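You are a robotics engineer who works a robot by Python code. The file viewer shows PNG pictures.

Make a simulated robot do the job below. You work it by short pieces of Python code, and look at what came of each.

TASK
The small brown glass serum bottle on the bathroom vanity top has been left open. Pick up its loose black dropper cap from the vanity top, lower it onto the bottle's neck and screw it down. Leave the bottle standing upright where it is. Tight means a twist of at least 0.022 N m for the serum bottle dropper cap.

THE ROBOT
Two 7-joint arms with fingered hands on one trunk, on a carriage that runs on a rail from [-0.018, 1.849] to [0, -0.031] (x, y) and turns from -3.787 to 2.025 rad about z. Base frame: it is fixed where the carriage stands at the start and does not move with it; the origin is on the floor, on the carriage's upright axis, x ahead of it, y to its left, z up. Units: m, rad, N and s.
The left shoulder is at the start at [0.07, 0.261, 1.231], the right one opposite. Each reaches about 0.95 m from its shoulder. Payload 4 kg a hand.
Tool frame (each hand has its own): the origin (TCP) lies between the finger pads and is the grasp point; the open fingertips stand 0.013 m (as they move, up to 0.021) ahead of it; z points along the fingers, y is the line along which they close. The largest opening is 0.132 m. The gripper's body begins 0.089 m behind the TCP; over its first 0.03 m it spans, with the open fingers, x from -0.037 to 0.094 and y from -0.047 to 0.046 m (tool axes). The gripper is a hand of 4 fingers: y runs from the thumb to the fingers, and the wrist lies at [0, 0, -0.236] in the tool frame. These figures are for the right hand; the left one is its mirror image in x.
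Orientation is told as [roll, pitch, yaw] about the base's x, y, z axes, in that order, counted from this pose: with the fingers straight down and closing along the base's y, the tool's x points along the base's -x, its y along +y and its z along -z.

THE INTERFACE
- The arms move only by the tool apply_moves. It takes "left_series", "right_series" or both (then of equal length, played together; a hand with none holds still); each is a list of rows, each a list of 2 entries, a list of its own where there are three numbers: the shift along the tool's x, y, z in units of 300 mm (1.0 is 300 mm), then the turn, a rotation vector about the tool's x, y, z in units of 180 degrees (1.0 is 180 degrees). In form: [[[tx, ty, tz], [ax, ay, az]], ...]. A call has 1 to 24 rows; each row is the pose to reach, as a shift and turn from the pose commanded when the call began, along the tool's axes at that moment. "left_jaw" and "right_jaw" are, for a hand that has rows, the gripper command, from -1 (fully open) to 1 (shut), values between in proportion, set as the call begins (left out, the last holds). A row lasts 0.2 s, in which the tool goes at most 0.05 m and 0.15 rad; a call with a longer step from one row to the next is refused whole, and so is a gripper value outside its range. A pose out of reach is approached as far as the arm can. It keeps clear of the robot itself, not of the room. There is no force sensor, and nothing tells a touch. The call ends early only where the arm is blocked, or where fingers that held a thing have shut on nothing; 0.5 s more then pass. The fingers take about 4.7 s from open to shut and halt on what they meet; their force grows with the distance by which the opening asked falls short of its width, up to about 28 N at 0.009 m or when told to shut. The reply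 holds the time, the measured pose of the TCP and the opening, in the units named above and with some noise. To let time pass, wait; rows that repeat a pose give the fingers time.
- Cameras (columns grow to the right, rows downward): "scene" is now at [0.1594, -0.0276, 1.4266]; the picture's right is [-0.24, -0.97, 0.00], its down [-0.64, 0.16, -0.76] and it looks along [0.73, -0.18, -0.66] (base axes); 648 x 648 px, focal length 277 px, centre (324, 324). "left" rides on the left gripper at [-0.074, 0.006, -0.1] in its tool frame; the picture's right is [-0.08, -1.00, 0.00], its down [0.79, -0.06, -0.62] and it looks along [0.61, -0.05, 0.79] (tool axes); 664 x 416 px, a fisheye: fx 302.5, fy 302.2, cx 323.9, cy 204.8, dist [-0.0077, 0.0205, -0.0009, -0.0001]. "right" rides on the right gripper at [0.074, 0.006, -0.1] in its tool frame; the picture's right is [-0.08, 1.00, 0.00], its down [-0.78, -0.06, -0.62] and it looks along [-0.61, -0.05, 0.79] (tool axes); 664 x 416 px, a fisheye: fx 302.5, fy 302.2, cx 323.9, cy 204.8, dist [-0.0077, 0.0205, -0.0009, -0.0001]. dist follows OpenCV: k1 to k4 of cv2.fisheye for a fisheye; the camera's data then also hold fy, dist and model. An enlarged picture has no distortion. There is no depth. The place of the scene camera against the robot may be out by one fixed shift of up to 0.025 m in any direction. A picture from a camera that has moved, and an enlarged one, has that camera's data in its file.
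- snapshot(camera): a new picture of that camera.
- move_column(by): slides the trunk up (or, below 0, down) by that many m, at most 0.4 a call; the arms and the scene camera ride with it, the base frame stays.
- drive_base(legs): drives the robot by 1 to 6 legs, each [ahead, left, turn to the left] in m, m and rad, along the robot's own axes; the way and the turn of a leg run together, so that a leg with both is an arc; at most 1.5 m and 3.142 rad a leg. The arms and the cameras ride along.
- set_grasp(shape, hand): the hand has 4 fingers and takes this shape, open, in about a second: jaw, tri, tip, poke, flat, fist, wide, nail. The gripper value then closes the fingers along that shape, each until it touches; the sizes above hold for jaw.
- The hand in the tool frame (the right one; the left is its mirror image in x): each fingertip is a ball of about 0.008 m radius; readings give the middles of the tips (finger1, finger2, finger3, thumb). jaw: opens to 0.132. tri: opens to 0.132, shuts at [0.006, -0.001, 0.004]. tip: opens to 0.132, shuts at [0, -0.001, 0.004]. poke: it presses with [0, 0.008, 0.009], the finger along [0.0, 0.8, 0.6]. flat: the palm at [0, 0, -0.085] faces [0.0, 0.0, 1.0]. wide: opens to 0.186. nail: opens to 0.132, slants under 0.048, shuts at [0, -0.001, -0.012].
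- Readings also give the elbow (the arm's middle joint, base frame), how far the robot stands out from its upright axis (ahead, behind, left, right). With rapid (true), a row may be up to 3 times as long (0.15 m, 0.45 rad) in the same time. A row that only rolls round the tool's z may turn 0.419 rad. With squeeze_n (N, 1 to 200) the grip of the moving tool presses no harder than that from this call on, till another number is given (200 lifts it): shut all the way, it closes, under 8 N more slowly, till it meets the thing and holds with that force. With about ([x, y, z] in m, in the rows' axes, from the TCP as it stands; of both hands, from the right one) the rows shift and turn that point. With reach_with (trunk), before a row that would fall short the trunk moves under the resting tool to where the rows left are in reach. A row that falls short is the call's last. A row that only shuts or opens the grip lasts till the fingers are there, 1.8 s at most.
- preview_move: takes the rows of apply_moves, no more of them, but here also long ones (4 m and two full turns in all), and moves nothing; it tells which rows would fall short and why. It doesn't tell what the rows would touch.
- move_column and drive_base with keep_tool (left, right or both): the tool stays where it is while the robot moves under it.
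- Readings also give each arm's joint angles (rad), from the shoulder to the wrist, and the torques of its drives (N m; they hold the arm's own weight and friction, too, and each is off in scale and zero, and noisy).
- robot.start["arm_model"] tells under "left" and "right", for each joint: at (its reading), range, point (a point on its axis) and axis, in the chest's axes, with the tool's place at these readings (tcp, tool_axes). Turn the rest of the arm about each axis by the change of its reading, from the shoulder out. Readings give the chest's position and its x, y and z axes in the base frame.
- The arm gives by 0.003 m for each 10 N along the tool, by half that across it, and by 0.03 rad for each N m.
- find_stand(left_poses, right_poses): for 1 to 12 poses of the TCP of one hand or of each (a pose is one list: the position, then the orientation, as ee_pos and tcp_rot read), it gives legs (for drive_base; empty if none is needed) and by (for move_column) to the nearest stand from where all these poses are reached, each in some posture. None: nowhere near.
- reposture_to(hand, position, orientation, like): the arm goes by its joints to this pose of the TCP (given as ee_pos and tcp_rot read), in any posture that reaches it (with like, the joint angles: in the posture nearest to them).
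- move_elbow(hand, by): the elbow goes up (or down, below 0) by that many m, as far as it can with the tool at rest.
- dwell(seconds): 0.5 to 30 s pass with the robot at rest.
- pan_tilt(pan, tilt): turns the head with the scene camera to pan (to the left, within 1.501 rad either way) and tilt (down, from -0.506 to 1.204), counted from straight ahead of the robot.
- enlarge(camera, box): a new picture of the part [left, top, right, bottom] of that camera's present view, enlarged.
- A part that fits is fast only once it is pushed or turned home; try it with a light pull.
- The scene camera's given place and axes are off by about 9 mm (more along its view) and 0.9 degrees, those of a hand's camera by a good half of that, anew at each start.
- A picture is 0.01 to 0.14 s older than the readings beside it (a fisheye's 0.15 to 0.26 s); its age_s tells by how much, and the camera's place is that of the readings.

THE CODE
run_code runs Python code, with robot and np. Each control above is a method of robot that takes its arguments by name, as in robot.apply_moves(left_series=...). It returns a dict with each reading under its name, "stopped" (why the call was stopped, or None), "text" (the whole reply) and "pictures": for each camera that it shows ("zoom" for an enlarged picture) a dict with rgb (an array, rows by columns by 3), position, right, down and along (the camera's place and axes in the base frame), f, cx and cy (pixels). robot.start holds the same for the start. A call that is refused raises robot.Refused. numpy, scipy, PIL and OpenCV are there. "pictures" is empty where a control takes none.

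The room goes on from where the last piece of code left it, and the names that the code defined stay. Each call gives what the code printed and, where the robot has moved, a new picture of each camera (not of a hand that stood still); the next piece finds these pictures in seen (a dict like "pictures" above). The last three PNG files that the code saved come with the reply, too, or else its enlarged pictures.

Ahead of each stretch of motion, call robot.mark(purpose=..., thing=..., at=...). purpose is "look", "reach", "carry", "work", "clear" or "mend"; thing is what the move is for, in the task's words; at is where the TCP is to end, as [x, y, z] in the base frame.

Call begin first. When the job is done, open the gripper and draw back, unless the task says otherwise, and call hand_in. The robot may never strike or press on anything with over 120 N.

Request:
begin()

```text
The code runs in /workdir/runs/start0.
time_s: 0.0
left_ee_pos: [0.2991, 0.1511, 1.2312]
left_tcp_rot: [-0.003, -0.001, 0.001]
left_gripper_width: 0.1318
left_shape: jaw
left_fingertips: [[-0.0232, 0.0734, 0.0055], [0.0001, 0.074, 0.0048], [0.0232, 0.0733, 0.0059], [-0.0002, -0.0757, 0.0037]]
left_joint angles: [-0.18, 2.56, 1.117, 2.402, 2.705, -1.229, 2.885]
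left_joint torques: [6.86, 2.91, 2.95, -6.54, -0.91, -0.04, -0.03]
left_elbow: [0.1433, 0.4441, 1.5494]
right_ee_pos: [0.493, -0.2501, 1.135]
right_tcp_rot: [0.001, 0.001, 0.0]
right_gripper_width: 0.1323
right_shape: jaw
right_fingertips: [[0.0232, 0.074, 0.0049], [0.0003, 0.0742, 0.0046], [-0.0232, 0.0745, 0.0045], [0.0001, -0.0756, 0.0044]]
right_joint angles: [1.562, 0.829, -1.161, 1.765, -1.496, 1.967, 2.519]
right_joint torques: [19.41, 0.3, 9.07, 0.26, 0.67, 0.01, -0.05]
right_elbow: [0.3453, -0.517, 1.2423]
trunk travel left (down, up): [-0.708, 0.232]
robot x, y, heading: [-0.0021, -0.001, 0.002]
stands out: [0.599, 0.219, 2.06, 0.597]
chest position: [-0.0, -0.0007, 1.2302]
chest axes: [[1.0, 0.0, 0.0], [0.0, 1.0, 0.0], [0.0, 0.0, 1.0]]
head pan, tilt: [-0.248, 0.716]
at 0 s; pictures: scene, right, left
```

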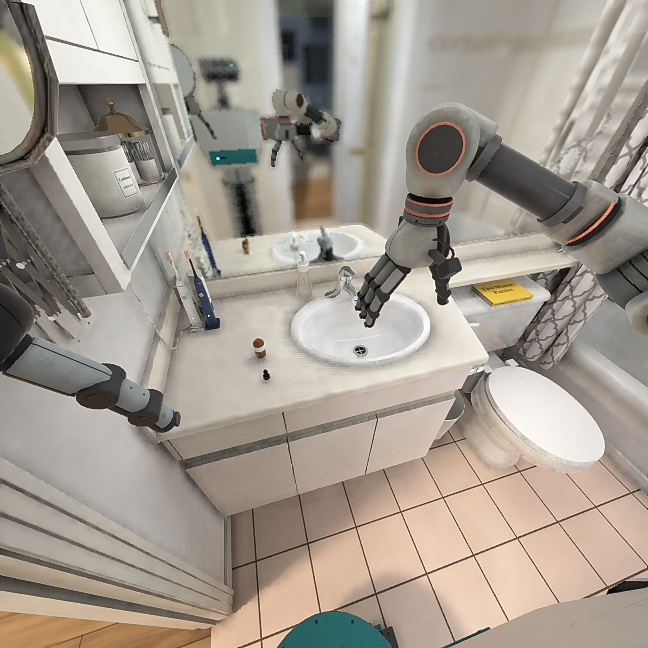

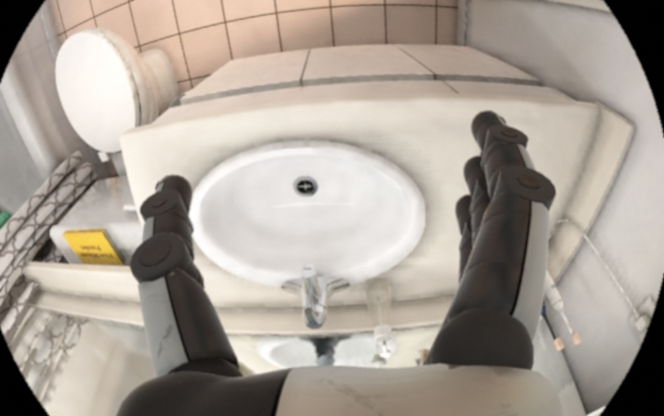

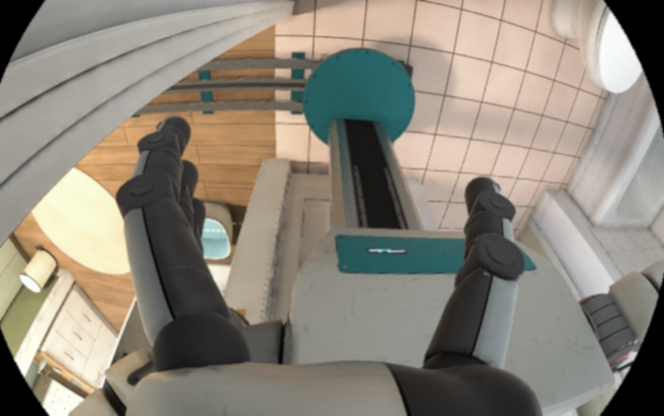

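```python
import json
s=robot.start
print(s.keys())
for k,v in s.items():
    if k not in('pictures','text'): print(k, v)
for k,p in s['pictures'].items():
    print(k,{a:b for a,b in p.items() if a!='rgb'})
r=robot.enlarge(camera='scene',box=[225,320,305,400])
print({a:b for a,b in r['pictures']['zoom'].items() if a!='rgb'})
```

```text
dict_keys(['stopped', 'text', 'time_s', 'left_ee_pos', 'left_tcp_rot', 'left_gripper_width', 'left_shape', 'left_fingertips', 'left_joint angles', 'left_joint torques', 'left_elbow', 'right_ee_pos', 'right_tcp_rot', 'right_gripper_width', 'right_shape', 'right_fingertips', 'right_joint angles', 'right_joint torques', 'right_elbow', 'trunk travel left (down, up)', 'robot x, y, heading', 'stands out', 'chest position', 'chest axes', 'head pan, tilt', 'pictures', 'arm_model'])
stopped None
time_s 0.0
left_ee_pos [0.2991, 0.1511, 1.2312]
left_tcp_rot [-0.003, -0.001, 0.001]
left_gripper_width 0.1318
left_shape jaw
left_fingertips [[-0.0232, 0.0734, 0.0055], [0.0001, 0.074, 0.0048], [0.0232, 0.0733, 0.0059], [-0.0002, -0.0757, 0.0037]]
left_joint angles [-0.18, 2.56, 1.117, 2.402, 2.705, -1.229, 2.885]
left_joint torques [6.86, 2.91, 2.95, -6.54, -0.91, -0.04, -0.03]
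left_elbow [0.1433, 0.4441, 1.5494]
right_ee_pos [0.493, -0.2501, 1.135]
right_tcp_rot [0.001, 0.001, 0.0]
right_gripper_width 0.1323
right_shape jaw
right_fingertips [[0.0232, 0.074, 0.0049], [0.0003, 0.0742, 0.0046], [-0.0232, 0.0745, 0.0045], [0.0001, -0.0756, 0.0044]]
right_joint angles [1.562, 0.829, -1.161, 1.765, -1.496, 1.967, 2.519]
right_joint torques [19.41, 0.3, 9.07, 0.26, 0.67, 0.01, -0.05]
right_elbow [0.3453, -0.517, 1.2423]
trunk travel left (down, up) [-0.708, 0.232]
robot x, y, heading [-0.0021, -0.001, 0.002]
stands out [0.599, 0.219, 2.06, 0.597]
chest position [-0.0, -0.0007, 1.2302]
chest axes [[1.0, 0.0, 0.0], [0.0, 1.0, 0.0], [0.0, 0.0, 1.0]]
head pan, tilt [-0.248, 0.716]
arm_model {'left': {'at': [-0.1789, 2.56005, 1.11684, 2.40157, 2.70543, -1.22906, 2.88433], 'range': [[-1.15192, 2.96706], [-0.40143, 2.56563], [-2.56563, 2.56563], [0.03491, 2.51327], [-2.86234, 2.86234], [-2.00713, 2.00713], [-3.00197, 3.00197]], 'point': [[0.07, 0.1879, 0.0], [0.07, 0.261, 0.0], [0.0866, 0.3224, 0.0919], [0.1417, 0.4422, 0.3191], [0.1823, 0.34, 0.3108], [0.2989, 0.1515, 0.2363], [0.299, 0.1514, 0.1813]], 'axis': [[0.0, -1.0, 0.0], [0.984, 0.0, -0.178], [-0.1487, -0.5493, -0.8223], [0.8415, 0.3664, -0.397], [-0.2404, 0.912, 0.3322], [-0.9671, -0.2543, -0.0017], [-0.0024, 0.0025, 1.0]], 'slides': [False, False, False, False, False, False, False], 'tcp': [0.2994, 0.1509, -0.0001], 'tool_axes': [[-1.0, 0.0001, -0.0024], [0.0001, 1.0, -0.0025], [0.0024, -0.0025, -1.0]]}, 'right': {'at': [1.56207, 0.8299, -1.16064, 1.76418, -1.49505, 1.96751, 2.51921], 'range': [[-1.15192, 2.96706], [-0.40143, 2.56563], [-2.56563, 2.56563], [0.03491, 2.51327], [-2.86234, 2.86234], [-2.00713, 2.00713], [-3.00197, 3.00197]], 'point': [[0.07, -0.188, 0.0], [0.07, -0.2611, 0.0], [0.1455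, -0.3435, -0.0007], [0.3428, -0.5166, 0.0101], [0.4245, -0.4563, 0.0531], [0.4927, -0.2502, 0.14], [0.4927, -0.2502, 0.085]], 'axis': [[0.0, -1.0, 0.0], [-0.0088, 0.0, -1.0], [0.6749, -0.7378, -0.006], [-0.2861, -0.2691, 0.9196], [0.5378, 0.7493, 0.3866], [-0.8125, 0.583, 0.0002], [-0.0001, 0.0002, -1.0]], 'slides': [False, False, False, False, False, False, False], 'tcp': [0.4927, -0.2502, -0.0964], 'tool_axes': [[-1.0, 0.0001, 0.0001], [0.0001, 1.0, 0.0002], [-0.0001, 0.0002, -1.0]]}}
scene {'position': array([ 0.1594, -0.0276,  1.4266]), 'right': array([-0.2445, -0.9697,  0.    ]), 'down': array([-0.6358,  0.1603, -0.7551]), 'along': array([ 0.7322, -0.1846, -0.6556]), 'f': 277.2, 'cx': 324.0, 'cy': 324.0, 'age_s': 0.034}
right {'position': array([ 0.4194, -0.2441,  1.2344]), 'right': array([ 7.570e-02,  9.971e-01, -5.000e-04]), 'down': array([ 0.7853, -0.0593,  0.6163]), 'along': array([ 0.6145, -0.0471, -0.7875]), 'f': 302.5, 'cx': 323.9, 'cy': 204.8, 'fy': 302.2, 'dist': array([-0.0077,  0.0205, -0.0009, -0.0001]), 'model': 'fisheye', 'age_s': 0.243}
left {'position': array([0.3712, 0.1577, 1.3293]), 'right': array([ 0.0768, -0.997 ,  0.0037]), 'down': array([-0.7859, -0.0583,  0.6156]), 'along': array([-0.6136, -0.0502, -0.788 ]), 'f': 302.5, 'cx': 323.9, 'cy': 204.8, 'fy': 302.2, 'dist': array([-0.0077,  0.0205, -0.0009, -0.0001]), 'model': 'fisheye', 'age_s': 0.229}
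{'position': array([ 0.1594, -0.0276,  1.4266]), 'right': array([-0.2445, -0.9697,  0.    ]), 'down': array([-0.6358,  0.1603, -0.7551]), 'along': array([ 0.7322, -0.1846, -0.6556]), 'f': 2245.3, 'cx': 801.9, 'cy': 32.4, 'age_s': 0.034}
at 0 s; pictures: 002_zoom.png
```

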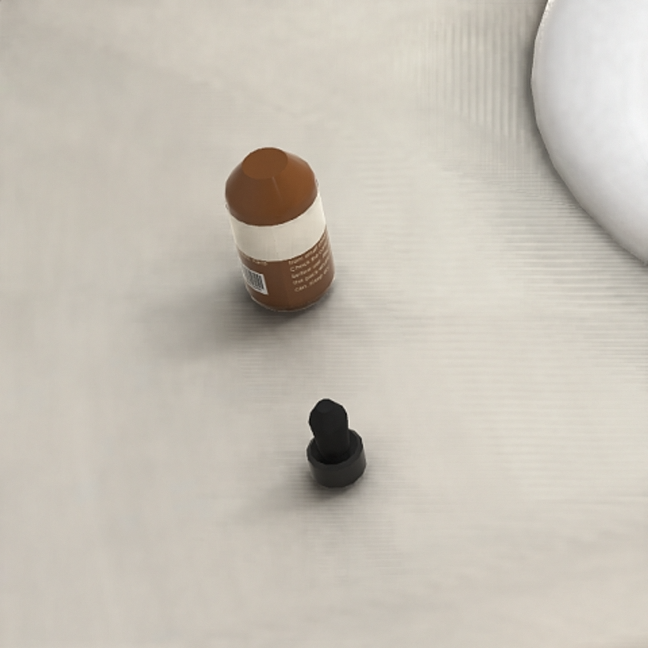

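```python
from PIL import Image
import cv2
def save(p,name): Image.fromarray(p['rgb'] if isinstance(p,dict) else p).save(name)
Z={}
Z['b']=robot.enlarge(camera='scene',box=[240,330,280,370])['pictures']['zoom']
Z['c']=robot.enlarge(camera='scene',box=[250,358,284,392])['pictures']['zoom']
Z['r']=robot.enlarge(camera='right',box=[400,80,620,300])['pictures']['zoom']
for k in Z: print(k,Z[k]['rgb'].shape,{a:b for a,b in Z[k].items() if a!='rgb'})
```

```text
b (648, 648, 3) {'position': array([ 0.1594, -0.0276,  1.4266]), 'right': array([-0.2445, -0.9697,  0.    ]), 'down': array([-0.6358,  0.1603, -0.7551]), 'along': array([ 0.7322, -0.1846, -0.6556]), 'f': 4435.2, 'cx': 1348.0, 'cy': -92.0, 'age_s': 0.034}
c (648, 648, 3) {'position': array([ 0.1594, -0.0276,  1.4266]), 'right': array([-0.2445, -0.9697,  0.    ]), 'down': array([-0.6358,  0.1603, -0.7551]), 'along': array([ 0.7322, -0.1846, -0.6556]), 'f': 4435.2, 'cx': 1236.0, 'cy': -492.0, 'age_s': 0.034}
r (664, 664, 3) {'position': array([ 0.4194, -0.2441,  1.2344]), 'right': array([ 7.570e-02,  9.971e-01, -5.000e-04]), 'down': array([ 0.7853, -0.0593,  0.6163]), 'along': array([ 0.6145, -0.0471, -0.7875]), 'f': 496.5, 'cx': -128.0, 'cy': 376.3, 'age_s': 0.243}
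at 0 s; pictures: 003_zoom.png, 004_zoom.png, 005_zoom.png
```

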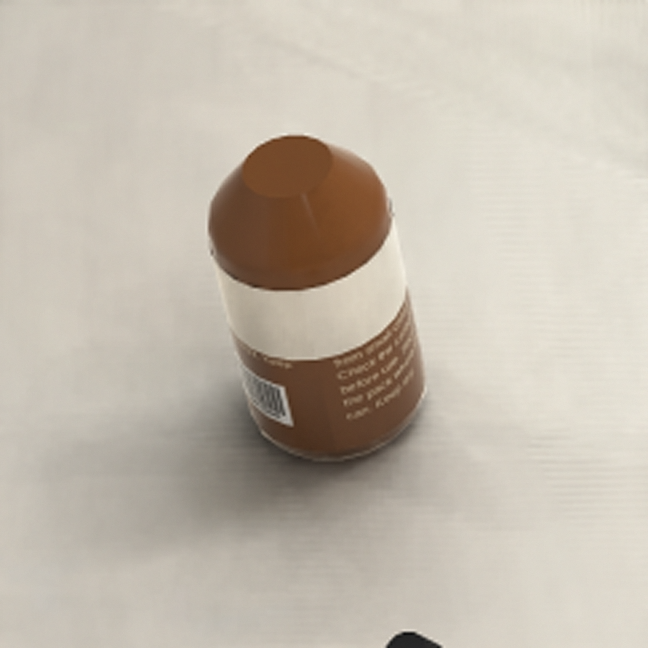

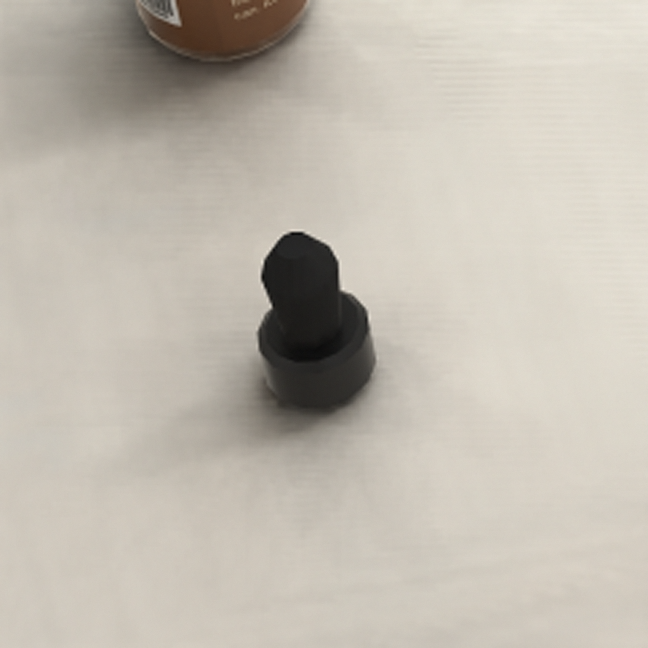

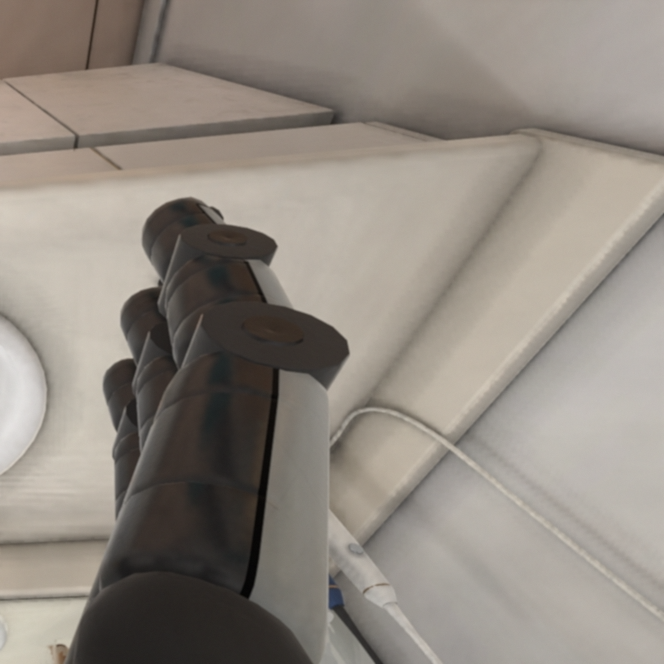

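```python
from scipy.spatial.transform import Rotation as Rot
def ray(p,u,v):
    if p.get('model')=='fisheye':
        K=np.array([[p['f'],0,p['cx']],[0,p['fy'],p['cy']],[0,0,1.]])
        x,y=cv2.fisheye.undistortPoints(np.array([[[u,v]]],float),K,np.array(p['dist'],float))[0,0]
    else:
        x=(u-p['cx'])/p['f']; y=(v-p['cy'])/p.get('fy',p['f'])
    d=x*p['right']+y*p['down']+p['along']
    return np.array(p['position'],float),d/np.linalg.norm(d)
def proj(p,X):
    X=np.atleast_2d(X)-p['position']
    c=np.stack([X@p['right'],X@p['down'],X@p['along']],1)
    if p.get('model')=='fisheye':
        r=np.hypot(c[:,0],c[:,1]); th=np.arctan2(r,c[:,2]); k=p['dist']
        td=th*(1+k[0]*th**2+k[1]*th**4+k[2]*th**6+k[3]*th**8)
        return np.stack([p['cx']+p['f']*td*c[:,0]/r,p['cy']+p['fy']*td*c[:,1]/r],1)
    return np.stack([p['cx']+p['f']*c[:,0]/c[:,2],p['cy']+p['f']*c[:,1]/c[:,2]],1)
def tri(rays):
    A=np.zeros((3,3));b=np.zeros(3)
    for o,d in rays:
        M=np.eye(3)-np.outer(d,d);A+=M;b+=M@o
    X=np.linalg.solve(A,b)
    return X,[np.linalg.norm(np.cross(X-o,d)) for o,d in rays]
def onz(r,z):
    o,d=r; return o+d*(z-o[2])/d[2]
np.set_printoptions(precision=4,suppress=True,linewidth=150)
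P=s['pictures']
for n,a,b in [('drain',(360,350),(305,185)),('cornerR',(488,357),(123,134)),('cornerL',(160,441),(598,107)),('book',(533,296),(63,231))]:
    print(n,tri([ray(P['scene'],*a),ray(P['right'],*b)]))
Z['s1']=robot.enlarge(camera='scene',box=[130,230,510,530])['pictures']['zoom']
Z['r1']=robot.enlarge(camera='right',box=[100,30,460,390])['pictures']['zoom']
```

```text
drain (array([ 0.7486, -0.3033,  0.753 ]), [np.float64(0.004586560618834002), np.float64(0.0045865606188339484)])
cornerR (array([ 0.5484, -0.5788,  0.8589]), [np.float64(0.008852305758746466), np.float64(0.0088523057587463)])
cornerL (array([0.5502, 0.2646, 0.809 ]), [np.float64(0.004560438261552788), np.float64(0.004560438261552784)])
book (array([ 0.8233, -1.0366,  0.783 ]), [np.float64(0.014235341080840184), np.float64(0.014235341080840493)])
at 0 s; pictures: 006_zoom.png, 007_zoom.png
```

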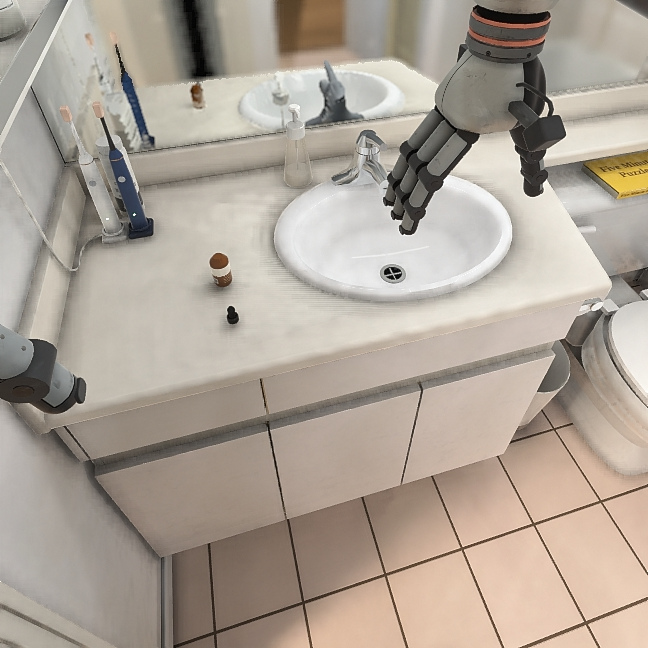

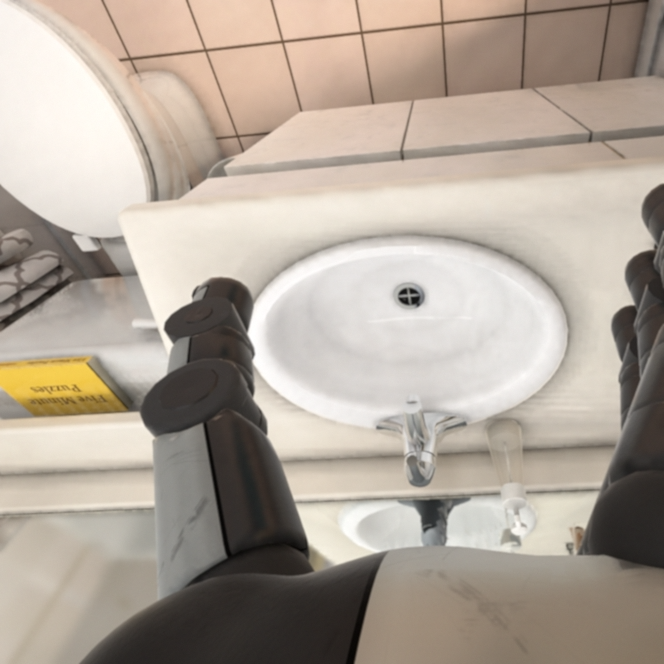

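```python
for n,a,b in [('drain',(393,273),(408,295)),('cornerR',(610,286),(120,214)),('soapbase',(298,180),(504,436)),('seam1bot',(402,484),(412,101)),('seam2bot',(287,518),(534,88)),('seam1top',(421,390),(402,151)),('seam2top',(269,428),(590,132)),('doorcorner',(503,455),(301,112)),('faucetL',(333,180),(466,424))]:
    print(n,tri([ray(Z['s1'],*a),ray(Z['r1'],*b)]))
for z in (0.83,0.85,0.87):
    b=onz(ray(Z['b'],340,395),z); c=onz(ray(Z['c'],322,368),z)
    db=np.dot(b-Z['b']['position'],Z['b']['along']);dc=np.dot(c-Z['b']['position'],Z['b']['along'])
    o,d=ray(Z['b'],288,166); t=np.dot(b[:2]-o[:2],d[:2])/np.dot(d[:2],d[:2]); 
    o2,d2=ray(Z['c'],294,245); t2=np.dot(c[:2]-o2[:2],d2[:2])/np.dot(d2[:2],d2[:2]); 
    print(z,b,c,'dia',178*db/4435,113*dc/4435,'top',o+t*d,o2+t2*d2)
```

```text
drain (array([ 0.7506, -0.3047,  0.7516]), [np.float64(0.0030973321655918583), np.float64(0.0030973321655918063)])
cornerR (array([ 0.5593, -0.5988,  0.8397]), [np.float64(0.006069373847313317), np.float64(0.006069373847313238)])
soapbase (array([ 0.9918, -0.1643,  0.837 ]), [np.float64(0.0010812013306956665), np.float64(0.0010812013306954783)])
seam1bot (array([ 0.5685, -0.3069,  0.1971]), [np.float64(0.003749935259015362), np.float64(0.0037499352590153736)])
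seam2bot (array([ 0.5627, -0.0216,  0.2015]), [np.float64(0.0035618624929498184), np.float64(0.0035618624929496974)])
seam1top (array([ 0.5718, -0.3028,  0.6247]), [np.float64(0.0017789495957317247), np.float64(0.001778949595731868)])
seam2top (array([ 0.5716, -0.0202,  0.6139]), [np.float64(0.0015032142730445333), np.float64(0.001503214273044657)])
doorcorner (array([ 0.5697, -0.5766,  0.2033]), [np.float64(0.006202752610105767), np.float64(0.006202752610105969)])
faucetL (array([ 0.9361, -0.229 ,  0.8571]), [np.float64(0.004576335546292162), np.float64(0.004576335546292323)])
0.83 [0.7394 0.0155 0.83  ] [0.6498 0.0069 0.83  ] dia 0.032422899105337695 0.01895316836435831 top [0.7394 0.0159 0.8883] [0.6498 0.0071 0.862 ]
0.85 [0.7199 0.0141 0.85  ] [0.6334 0.0057 0.85  ] dia 0.0313359765741497 0.018317795640108957 top [0.7199 0.0144 0.9063] [0.6334 0.0059 0.8809]
0.87 [0.7005 0.0126 0.87  ] [0.617  0.0045 0.87  ] dia 0.030249054042961715 0.0176824229158596 top [0.7005 0.013  0.9244] [0.6169 0.0048 0.8999]
at 0 s; pictures: none, as the robot has not moved
```

```python
Z['s2']=robot.enlarge(camera='scene',box=[0,0,340,340])['pictures']['zoom']
Z['s3']=robot.enlarge(camera='scene',box=[0,308,340,648])['pictures']['zoom']
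Z['l1']=robot.enlarge(camera='left',box=[40,0,400,360])['pictures']['zoom']
```

```text
at 0 s; pictures: 008_zoom.png, 009_zoom.png, 010_zoom.png
```

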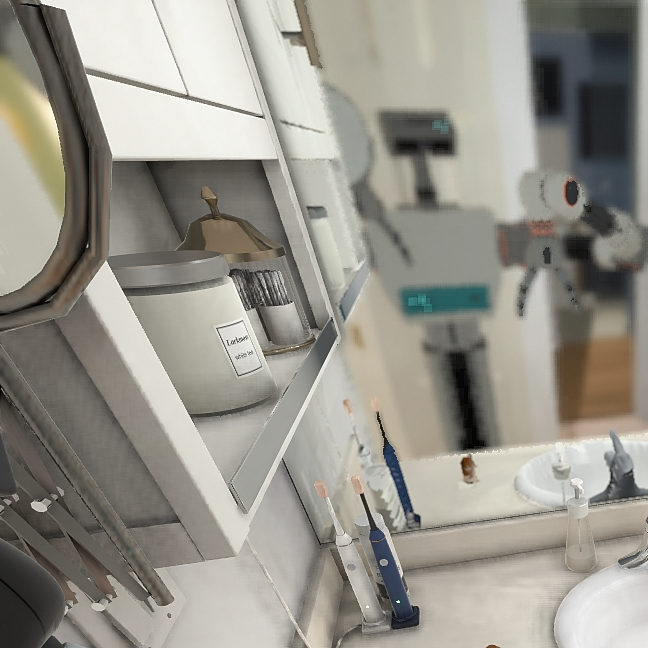

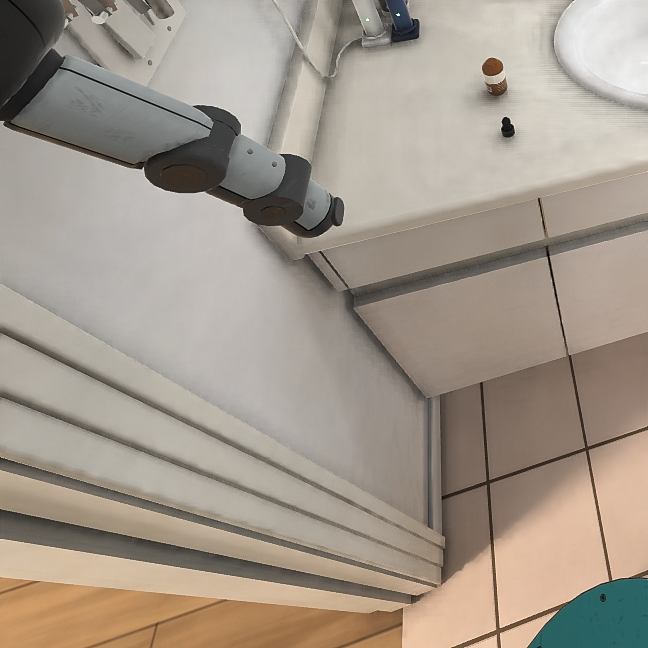

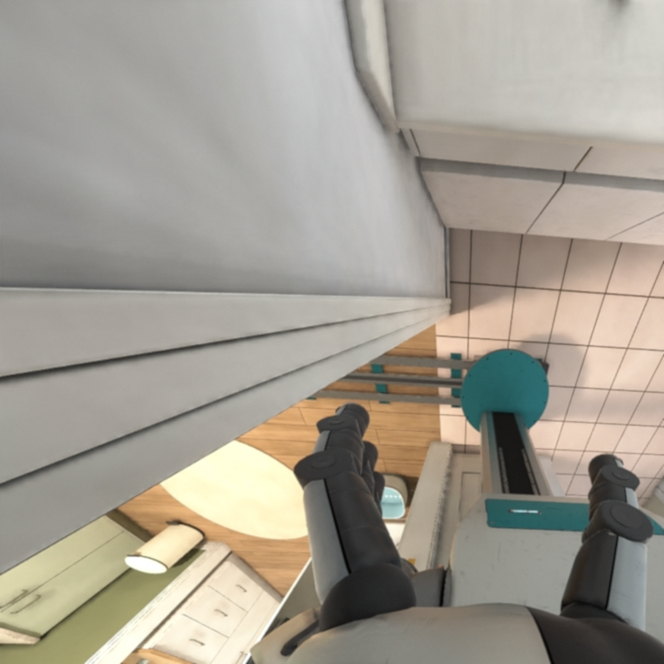

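```python
for n,uv in [('wallfloor1',(440,400)),('wallfloor2',(441,530)),('casing1',(445,548)),('casing2',(441,586)),('jamb',(412,600)),('jamb2',(375,613))]:
    print(n,onz(ray(Z['s3'],*uv),0))
def ony(r,y):
    o,d=r; return o+d*(y-o[1])/d[1]
def onx(r,x):
    o,d=r; return o+d*(x-o[0])/d[0]
print('door corner',tri([ray(Z['s3'],428,398),ray(Z['l1'],447,227)]))
print('seam',tri([ray(Z['s3'],569,355),ray(Z['l1'],526,233),ray(Z['r1'],534,88)]))
print('seamtop',tri([ray(Z['s3'],541,198),ray(Z['l1'],591,147),ray(Z['r1'],626,158)]))
print('mirror bottom', tri([ray(Z['s1'],298,180),ray(Z['r1'],504,436)]), onz(ray(Z['s1'],200,180),.84))
for n,uv in [('cab far bottom',(338,340)),('cab far top',(236,0)),('wall/mirror',(283,460)),('mirror corner',(320,545))]:
    print(n,onx(ray(Z['s2'],*uv),1.06))
for y in (0.15,0.18,0.2):
  for n,uv in [('cab near bottom',(238,555)),('round mirror edge',(110,200)),('round mirror bottom',(30,325))]:
    print(y,n,ony(ray(Z['s2'],*uv),y))
print('plate',ony(ray(Z['s2'],183,600),0.29),ony(ray(Z['s3'],145,88),0.29),ony(ray(Z['s2'],155,567),0.29))
```

```text
wallfloor1 [0.6049 0.2777 0.    ]
wallfloor2 [0.381  0.2755 0.    ]
casing1 [0.3529 0.2679 0.    ]
casing2 [0.3024 0.2754 0.    ]
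jamb [0.2972 0.3271 0.    ]
jamb2 [0.2969 0.3916 0.    ]
door corner (array([0.5852, 0.2807, 0.0976]), [np.float64(0.0012109473797799418), np.float64(0.0012109473797800598)])
seam (array([ 0.5754, -0.0147,  0.159 ]), [np.float64(0.010206725224215465), np.float64(0.00872654529722349), np.float64(0.006206514963594904)])
seamtop (array([ 0.5791, -0.0161,  0.7428]), [np.float64(0.012532600389530704), np.float64(0.008820309568649778), np.float64(0.006925244310213793)])
mirror bottom (array([ 0.9918, -0.1643,  0.837 ]), [np.float64(0.0010812013306956665), np.float64(0.0010812013306954783)]) [1.0372 0.0407 0.84  ]
cab far bottom [1.06   0.1564 1.2315]
cab far top [1.06   0.1514 1.5504]
wall/mirror [1.06   0.2916 1.0665]
mirror corner [1.06   0.2918 0.9072]
0.15 cab near bottom [0.5135 0.15   1.2226]
0.15 round mirror edge [0.5802 0.15   1.4097]
0.15 round mirror bottom [0.4586 0.15   1.3742]
0.18 cab near bottom [0.5733 0.18   1.1882]
0.18 round mirror edge [0.6513 0.18   1.4069]
0.18 round mirror bottom [0.5091 0.18   1.3653]
0.2 cab near bottom [0.6132 0.2    1.1652]
0.2 round mirror edge [0.6986 0.2    1.405 ]
0.2 round mirror bottom [0.5428 0.2    1.3594]
plate [0.6582 0.29   1.097 ] [0.5594 0.29   1.0919] [0.6522 0.29   1.1411]
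at 0 s; pictures: none, as the robot has not moved
```

```python
from scipy.optimize import least_squares
AM=s['arm_model']
R0=np.diag([-1.,1,-1])
def Rrpy(rpy): return Rot.from_euler('xyz',rpy).as_matrix()@R0
def rpyR(R): return Rot.from_matrix(R@R0.T).as_euler('xyz')
def Rz(a): return Rot.from_euler('z',a).as_matrix()
def fk(h,q,cp=np.array([0,0,1.2302]),hd=0.):
    m=AM[h]; R=np.eye(3); t=np.zeros(3); pts=[]
    for i in range(7):
        p=np.array(m['point'][i]);a=np.array(m['axis'][i]);a=a/np.linalg.norm(a)
        pts.append(R@p+t)
        Ri=Rot.from_rotvec(a*(q[i]-m['at'][i])).as_matrix()
        t=R@(p-Ri@p)+t; R=R@Ri
    tcp=R@np.array(m['tcp'])+t; Rt=R@np.array(m['tool_axes']).T
    C=Rz(hd)
    return C@tcp+cp, C@Rt, np.array(pts)@C.T+cp
def ik(h,p,R,q0,cp,hd,elb=None,we=0.02,wq=1e-3):
    rg=np.array(AM[h]['range']); q0=np.clip(q0,rg[:,0]+.011,rg[:,1]-.011)
    def f(q):
        t,Rt,pts=fk(h,q,cp,hd)
        e=[t-p,0.3*Rot.from_matrix(R.T@Rt).as_rotvec(),wq*(q-q0)]
        if elb is not None: e.append(we*(pts[3]-elb))
        return np.concatenate(e)
    r=least_squares(f,q0,bounds=(rg[:,0]+.01,rg[:,1]-.01))
    return r.x,np.linalg.norm(r.fun[:6])
for h in('left','right'): print(fk(h,s[h+'_joint angles'])[0], fk(h,np.zeros(7)))
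def RL(tilt,az): return Rrpy([0,-(np.pi/2-tilt),az])
B=np.array([0.73,0.015,0.84])
rng=np.random.default_rng(0)
for hd in (0.2,0.3):
  for cz in (1.23,1.15):
    cp=np.array([0,0,cz])
    print('hd',hd,'cz',cz)
    q,e=ik('right',B+[0,0,0.07],Rrpy([0,0,0]),np.array(s['right_joint angles']),cp,hd)
    print(' R',q,round(e,4),fk('right',q,cp,hd)[2][3])
    for q0 in ([0.6,0,0,1,0,0,0],[0.6,0,0,1,1.5,-.3,1.5],[0.6,0,0,1,2.7,-.3,2.8]):
        q,e=ik('left',B+[0,0,0.032],RL(np.radians(11),np.radians(-15)),np.array(q0,float),cp,hd,elb=np.array([0.25,0.12,0.9]))
        print(' L',q,round(e,4),fk('left',q,cp,hd)[2][3])
print(robot.preview_move(right_series=[[[0,0.3,0.3],[0,0,-0.5]]])['text'])
print(robot.find_stand(left_poses=[list(B+[0,0,0.032])+list(rpyR(RL(np.radians(11),np.radians(-15))))],right_poses=[list(B+[0,0,0.07])+[0,0,0],list(B+[0,0,0.12])+[0,0,0],[0.642,0.006,0.855,0,0,0]])['text'])
```

```text
[0.2994 0.151  1.2298] (array([0.0697, 0.3256, 0.2908]), array([[ 0.    ,  1.    , -0.0002],
       [ 1.    , -0.    , -0.0001],
       [-0.0001, -0.0002, -1.    ]]), array([[0.07  , 0.1879, 1.2302],
       [0.07  , 0.261 , 1.2302],
       [0.07  , 0.261 , 1.1184],
       [0.1012, 0.2609, 0.8576],
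       [0.0699, 0.2609, 0.7519],
       [0.0699, 0.3256, 0.5272],
       [0.0698, 0.3256, 0.4722]]))
[ 0.4927 -0.2498  1.1336] (array([ 0.0698, -0.3258,  0.2908]), array([[ 0.0001,  1.    , -0.    ],
       [ 1.    , -0.0001, -0.0001],
       [-0.0001, -0.    , -1.    ]]), array([[ 0.07  , -0.188 ,  1.2302],
       [ 0.07  , -0.2611,  1.2302],
       [ 0.07  , -0.261 ,  1.1184],
       [ 0.1012, -0.2611,  0.8576],
       [ 0.0699, -0.261 ,  0.7519],
       [ 0.0698, -0.3258,  0.5272],
       [ 0.0698, -0.3258,  0.4722]]))
hd 0.2 cz 1.23
 R [ 1.3842  0.1981 -1.3621  0.6606 -1.8177  1.53    2.2192] 0.0 [ 0.4879 -0.2116  1.1675]
 L [ 0.3218 -0.3914 -0.4557  1.1071 -0.6603 -0.2208  2.0537] 0.0001 [0.1787 0.1444 0.9171]
 L [ 0.3218 -0.3914 -0.4557  1.1071 -0.6602 -0.2208  2.0537] 0.0001 [0.1787 0.1444 0.9171]
 L [ 0.9411 -0.3914  2.5556  0.0449  2.8523  0.5268  2.1192] 0.1303 [0.3048 0.1994 1.0022]
hd 0.2 cz 1.15
 R [ 1.4917  0.2146 -1.3424  0.703  -1.7827  1.6471  2.2422] 0.0 [ 0.4929 -0.217   1.1278]
 L [ 0.3494 -0.3914 -0.5238  1.3448 -0.42   -0.4813  1.8404] 0.0 [0.1863 0.1442 0.8413]
 L [ 0.3494 -0.3914 -0.5238  1.3448 -0.42   -0.4813  1.8404] 0.0 [0.1863 0.1442 0.8413]
 L [ 0.0694 -0.3914 -0.2412  1.9568  2.8523  0.9225  2.992 ] 0.484 [0.0992 0.1343 0.8114]
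hd 0.3 cz 1.23
 R [ 1.3563  0.3931 -1.3439  0.8616 -1.814   1.549   2.3194] 0.0 [ 0.5115 -0.2349  1.1611]
 L [ 0.4006 -0.3914 -0.5769  0.9302 -0.9738 -0.1591  2.4804] 0.0002 [0.1853 0.1652 0.9291]
 L [ 0.4006 -0.3914 -0.577   0.9303 -0.9735 -0.1592  2.4801] 0.0002 [0.1853 0.1652 0.9291]
 L [-0.1194 -0.3914 -0.3549  1.8207  2.8523  0.5977  2.992 ] 0.489 [0.0238 0.1212 0.8887]
hd 0.3 cz 1.15
 R [ 1.465   0.4061 -1.3226  0.896  -1.7764  1.6693  2.3384] 0.0 [ 0.5166 -0.2383  1.1202]
 L [ 0.418  -0.3914 -0.6643  1.2164 -0.4679 -0.443   2.0122] 0.0 [0.1892 0.1642 0.852 ]
 L [ 0.418  -0.3914 -0.6643  1.2164 -0.4679 -0.443   2.0122] 0.0 [0.1892 0.1642 0.852 ]
 L [-0.1534 -0.3914 -0.4248  2.0008  2.8523  0.7046  2.992 ] 0.4902 [0.0126 0.1158 0.8102]
every row is in reach
right fingertips at the last pose, as now bent (base frame): [[0.419, -0.183, 1.039], [0.419, -0.16, 1.039], [0.419, -0.137, 1.039], [0.568, -0.16, 1.04]]
legs: [[0.0, 0.0, 0.262]]
by: -0.1
at 0 s; pictures: scene
```

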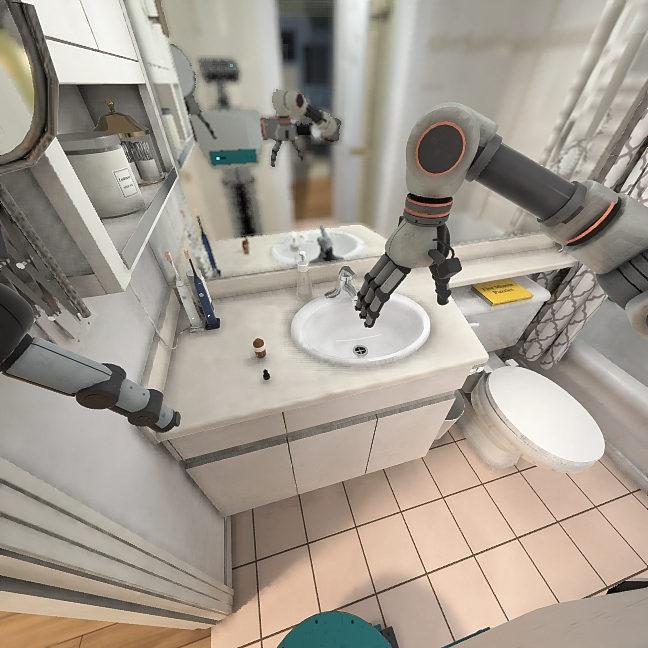

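```python
def axes(h,q,hd=0.):
    m=AM[h]; R=np.eye(3); out=[]
    for i in range(7):
        a=np.array(m['axis'][i]);a=a/np.linalg.norm(a); out.append(R@a)
        R=R@Rot.from_rotvec(a*(q[i]-m['at'][i])).as_matrix()
    return np.array(out)@Rz(hd).T
print(axes('left',np.zeros(7)),axes('right',np.zeros(7)))
z=robot.enlarge(camera='scene',box=[330,60,648,378])['pictures']['zoom']
im=z['rgb'].copy()
q=s['right_joint angles'];t,Rt,pts=fk('right',q);ax=axes('right',q)
j6c=pts[4]+ax[4]*np.dot(pts[5]-pts[4],ax[4])
for X,r in [(pts[3],.065),(pts[4],.05),(j6c,.045),(pts[5],.045),(pts[6],.035),(t+Rt@[0.074,0.006,-0.1],0.005),(t+Rt@[0,0.074,0.005],0.008),(t+Rt@[0,-0.0756,0.004],0.008),(t+Rt@[0.023,0.074,0.005],0.008),(t+Rt@[-0.023,0.074,0.005],0.008),(t+Rt@[0,0,-0.138],0.03)]:
    uv=proj(z,X)[0]; d=np.dot(X-z['position'],z['along'])
    cv2.circle(im,tuple(int(x) for x in uv),int(r*z['f']/d),(0,255,0),1)
save(cv2.resize(im,None,fx=1.5,fy=1.5),'a.png')
z2=robot.enlarge(camera='scene',box=[345,190,485,330])['pictures']['zoom'];save(z2,'b.png')
```

```text
[[ 0.     -1.      0.    ]
 [ 1.      0.     -0.0001]
 [ 0.0001 -0.      1.    ]
 [ 0.     -1.      0.    ]
 [ 0.0002  0.0001  1.    ]
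 [-0.     -1.      0.0001]
 [ 0.0002  0.0001  1.    ]] [[ 0.     -1.      0.    ]
 [-1.      0.      0.0001]
 [-0.0001  0.     -1.    ]
 [ 0.     -1.      0.    ]
 [-0.0001 -0.0001 -1.    ]
 [-0.     -1.      0.0001]
 [-0.     -0.0001 -1.    ]]
at 0 s; pictures: a.png, b.png
```

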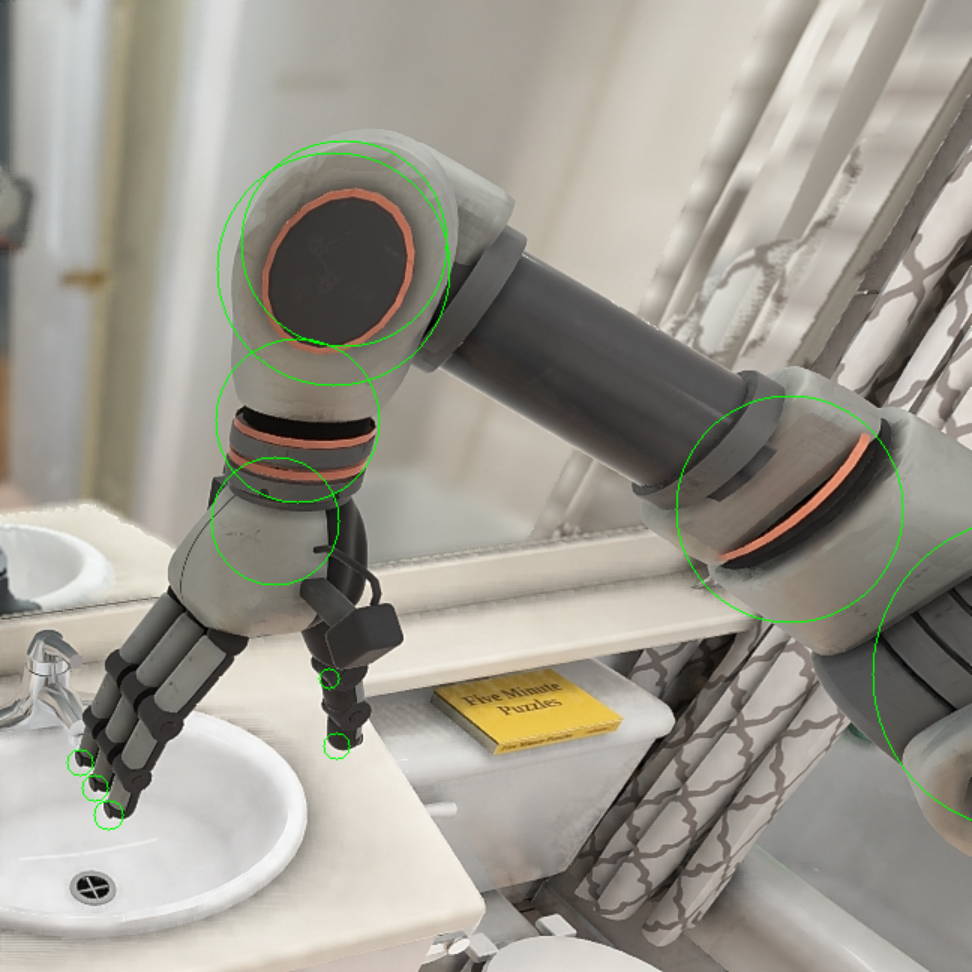

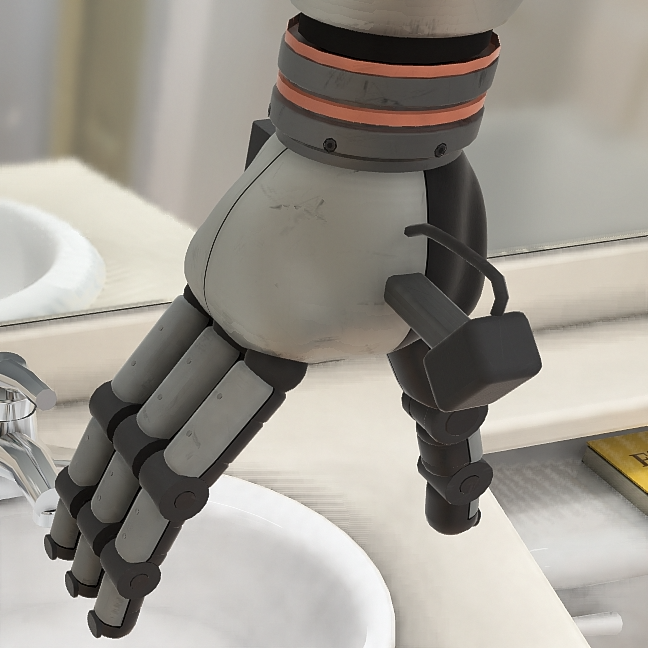

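```python
print('other jamb',onz(ray(Z['l1'],432,445),0),onz(ray(Z['l1'],452,445),0),'near jamb',onz(ray(Z['l1'],451,300),0),onz(ray(Z['l1'],449,314),0),onz(ray(Z['l1'],435,324),0))
BOX={'wall':([0.295,0.265,0],[2,2,3]),'van':([0.54,-0.61,0],[1.1,0.3,0.84]),'splash':([0.54,0.245,0],[1.1,0.3,0.94]),
'cab':([0.49,0.145,1.17],[1.1,0.3,2.2]),'swing':([0.41,0.09,1.3],[0.7,0.3,1.7]),'brk':([0.44,0.16,1.07],[0.7,0.3,1.4]),'jamb2':([-2,-0.6,0],[-0.33,0.42,3])}
def sdbox(P,b):
    lo,hi=np.array(b[0]),np.array(b[1]); d=np.maximum(lo-P,P-hi)
    return np.linalg.norm(np.maximum(d,0),axis=1)+np.minimum(d.max(1),0)
def spheres(h,q,cp,hd):
    t,Rt,p=fk(h,q,cp,hd); ax=axes(h,q,hd)
    j6=p[4]+ax[4]*np.dot(p[5]-p[4],ax[4]); sx=1 if h=='right' else -1
    S=[];
    for a in np.linspace(0.3,1,5): S.append((p[1]+(p[3]-p[1])*a,0.065 if a<1 else .075))
    S.append(((p[3]+p[4])/2,0.06));S.append((p[4],0.052))
    for a in (0.25,.5,.75,1): S.append((p[4]+(j6-p[4])*a,0.045 if a<1 else 0.05))
    S+= [(p[5],0.05),(p[6],0.04),(t+Rt@[0,0,-0.145],0.038),(t+Rt@[0,0,-0.105],0.046),(t+Rt@[sx*0.077,0.006,-0.108],0.022)]
    for zz,yy in((-0.06,0.048),(-0.03,0.06),(0.003,0.074)):
        for xx in(-0.023,0.023): S.append((t+Rt@[xx,yy,zz],0.012))
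        S.append((t+Rt@[0,-yy,zz],0.012))
    return np.array([a for a,b in S]),np.array([b for a,b in S])
def clear(h,q,cp,hd):
    P,r=spheres(h,q,cp,hd)
    o={k:(sdbox(P,b)-r).min() for k,b in BOX.items()}
    Pc=(P-cp)@Rz(hd)
    o['chest']=(sdbox(Pc[4:],([-0.12,-0.17,-0.27],[0.15,0.17,0.1]))-r[4:]).min()
    o['head']=(sdbox(Pc[4:],([0,-0.11,0.1],[0.2,0.11,0.28]))-r[4:]).min()
    o['col']=(sdbox(Pc[4:],([-0.1,-0.08,-1.2],[0.08,0.08,0]))-r[4:]).min()
    return o
qL0=np.array(s['left_joint angles'])
print({k:round(v,3) for k,v in clear('left',qL0,np.array([0,0,1.23]),0).items()})
for hd in (0.2,0.27,0.35):
  for cz in (1.23,1.15):
    cp=np.array([0,0,cz])
    for az in (-10,5):
      for ey in (0.2,0.25):
        q,e=ik('left',B+[0,0,0.032],RL(np.radians(11),np.radians(az)),np.array([.4,-.2,-.6,1.2,-.4,-.4,2.0]),cp,hd,elb=np.array([0.16,ey,cz-0.33]),we=0.01,wq=1e-4)
        c=clear('left',q,cp,hd)
        print(hd,cz,az,q,round(e,4),fk('left',q,cp,hd)[2][3],{k:round(float(c[k]),3) for k in('wall','chest','van','col')})
```

```text
other jamb [-0.4157  0.3958  0.    ] [-0.4055  0.2595  0.    ] near jamb [0.3725 0.2718 0.    ] [0.3186 0.281  0.    ] [0.2733 0.3499 0.    ]
{'wall': np.float64(0.028), 'van': np.float64(0.432), 'splash': np.float64(0.348), 'cab': np.float64(0.092), 'swing': np.float64(0.012), 'brk': np.float64(0.042), 'jamb2': np.float64(0.357), 'chest': np.float64(0.103), 'head': np.float64(-0.006), 'col': np.float64(0.207)}
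0.2 1.23 -10 [ 0.3915 -0.2726 -0.6324  1.027  -1.149  -0.3248  2.785 ] 0.0 [0.1953 0.1853 0.9125] {'wall': 0.053, 'chest': 0.017, 'van': -0.003, 'col': 0.086}
0.2 1.23 -10 [ 0.4613 -0.1796 -0.8108  1.0331 -1.0812 -0.419   2.9251] 0.0 [0.2114 0.2184 0.9149] {'wall': 0.021, 'chest': 0.035, 'van': -0.003, 'col': 0.119}
0.2 1.23 5 [ 0.3942 -0.3914 -0.5824  0.9264 -1.4188 -0.5752  2.992 ] 0.0089 [0.1989 0.1453 0.9281] {'wall': 0.079, 'chest': 0.005, 'van': 0.001, 'col': 0.071}
0.2 1.23 5 [ 0.3942 -0.3914 -0.5824  0.9264 -1.4188 -0.5752  2.992 ] 0.0089 [0.1989 0.1453 0.9281] {'wall': 0.079, 'chest': 0.005, 'van': 0.001, 'col': 0.071}
0.2 1.15 -10 [ 0.4172 -0.2821 -0.6929  1.277  -0.7083 -0.5416  2.3417] 0.0 [0.2025 0.1819 0.8376] {'wall': 0.049, 'chest': 0.02, 'van': -0.003, 'col': 0.09}
0.2 1.15 -10 [ 0.4848 -0.1896 -0.8249  1.278  -0.7018 -0.601   2.5126] 0.0 [0.2187 0.2159 0.8399] {'wall': 0.016, 'chest': 0.039, 'van': -0.003, 'col': 0.123}
0.2 1.15 5 [ 0.4751 -0.3372 -0.7675  1.1106 -1.0713 -0.7735  2.7815] 0.0 [0.2192 0.164  0.854 ] {'wall': 0.051, 'chest': 0.026, 'van': -0.003, 'col': 0.097}
0.2 1.15 5 [ 0.5425 -0.265  -0.9061  1.1223 -0.9637 -0.8592  2.8524] 0.0 [0.2356 0.1902 0.8575] {'wall': 0.02, 'chest': 0.046, 'van': -0.003, 'col': 0.123}
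0.27 1.23 -10 [ 0.4325 -0.3164 -0.6774  0.9286 -1.2389 -0.2936  2.8966] 0.0 [0.1956 0.1853 0.9242] {'wall': 0.052, 'chest': 0.02, 'van': -0.003, 'col': 0.09}
0.27 1.23 -10 [ 0.4897 -0.2476 -0.8301  0.9345 -1.1581 -0.3704  2.992 ] 0.0 [0.2072 0.2101 0.9261] {'wall': 0.029, 'chest': 0.036, 'van': -0.003, 'col': 0.113}
0.27 1.23 5 [ 0.4466 -0.3914 -0.7293  0.8786 -1.2963 -0.6097  2.992 ] 0.016 [0.2011 0.1589 0.9366] {'wall': 0.067, 'chest': 0.014, 'van': 0.005, 'col': 0.082}
0.27 1.23 5 [ 0.4466 -0.3914 -0.7293  0.8786 -1.2963 -0.6097  2.992 ] 0.016 [0.2011 0.1589 0.9366] {'wall': 0.067, 'chest': 0.014, 'van': 0.005, 'col': 0.082}
0.27 1.15 -10 [ 0.4525 -0.3216 -0.7519  1.1922 -0.7226 -0.5119  2.3913] 0.0 [0.2005 0.183  0.8481] {'wall': 0.05, 'chest': 0.022, 'van': -0.003, 'col': 0.093}
0.27 1.15 -10 [ 0.5232 -0.2369 -0.8861  1.1941 -0.7101 -0.5696  2.5594] 0.0 [0.2155 0.2152 0.851 ] {'wall': 0.019, 'chest': 0.044, 'van': -0.003, 'col': 0.123}
0.27 1.15 5 [ 0.5119 -0.3806 -0.8316  1.0234 -1.0708 -0.7548  2.8338] 0.0 [0.2174 0.165  0.8662] {'wall': 0.052, 'chest': 0.029, 'van': -0.003, 'col': 0.1}
0.27 1.15 5 [ 0.5793 -0.3175 -0.97    1.0357 -0.9576 -0.8343  2.8998] 0.0 [0.2321 0.1889 0.8701] {'wall': 0.024, 'chest': 0.049, 'van': -0.003, 'col': 0.123}
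0.35 1.23 -10 [ 0.4607 -0.3914 -0.6749  0.819  -1.3688 -0.2366  2.992 ] 0.002 [0.1924 0.1775 0.939 ] {'wall': 0.06, 'chest': 0.019, 'van': -0.002, 'col': 0.088}
0.35 1.23 -10 [ 0.4607 -0.3914 -0.6749  0.819  -1.3687 -0.2366  2.992 ] 0.002 [0.1924 0.1775 0.939 ] {'wall': 0.06, 'chest': 0.019, 'van': -0.002, 'col': 0.088}
0.35 1.23 5 [ 0.5074 -0.3914 -0.9086  0.845  -1.1384 -0.6423  2.992 ] 0.026 [0.2014 0.1757 0.9465] {'wall': 0.054, 'chest': 0.025, 'van': 0.009, 'col': 0.095}
0.35 1.23 5 [ 0.5074 -0.3914 -0.9086  0.845  -1.1384 -0.6423  2.992 ] 0.026 [0.2014 0.1757 0.9465] {'wall': 0.054, 'chest': 0.025, 'van': 0.009, 'col': 0.095}
0.35 1.15 -10 [ 0.4915 -0.3725 -0.8167  1.0896 -0.7446 -0.4729  2.4553] 0.0 [0.1979 0.1831 0.8614] {'wall': 0.052, 'chest': 0.025, 'van': -0.003, 'col': 0.095}
0.35 1.15 -10 [ 0.5658 -0.2955 -0.9559  1.0927 -0.7244 -0.5294  2.6226] 0.0 [0.2118 0.2136 0.865 ] {'wall': 0.023, 'chest': 0.048, 'van': -0.003, 'col': 0.123}
0.35 1.15 5 [ 0.61   -0.3904 -1.0238  0.9286 -0.9685 -0.7913  2.9516] 0.0 [0.2257 0.183  0.8852] {'wall': 0.032, 'chest': 0.05, 'van': -0.003, 'col': 0.12}
0.35 1.15 5 [ 0.6252 -0.3793 -1.0544  0.9317 -0.9423 -0.8068  2.9657] 0.0 [0.2287 0.1875 0.8865] {'wall': 0.027, 'chest': 0.054, 'van': -0.003, 'col': 0.125}
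at 0 s; pictures: none, as the robot has not moved
```

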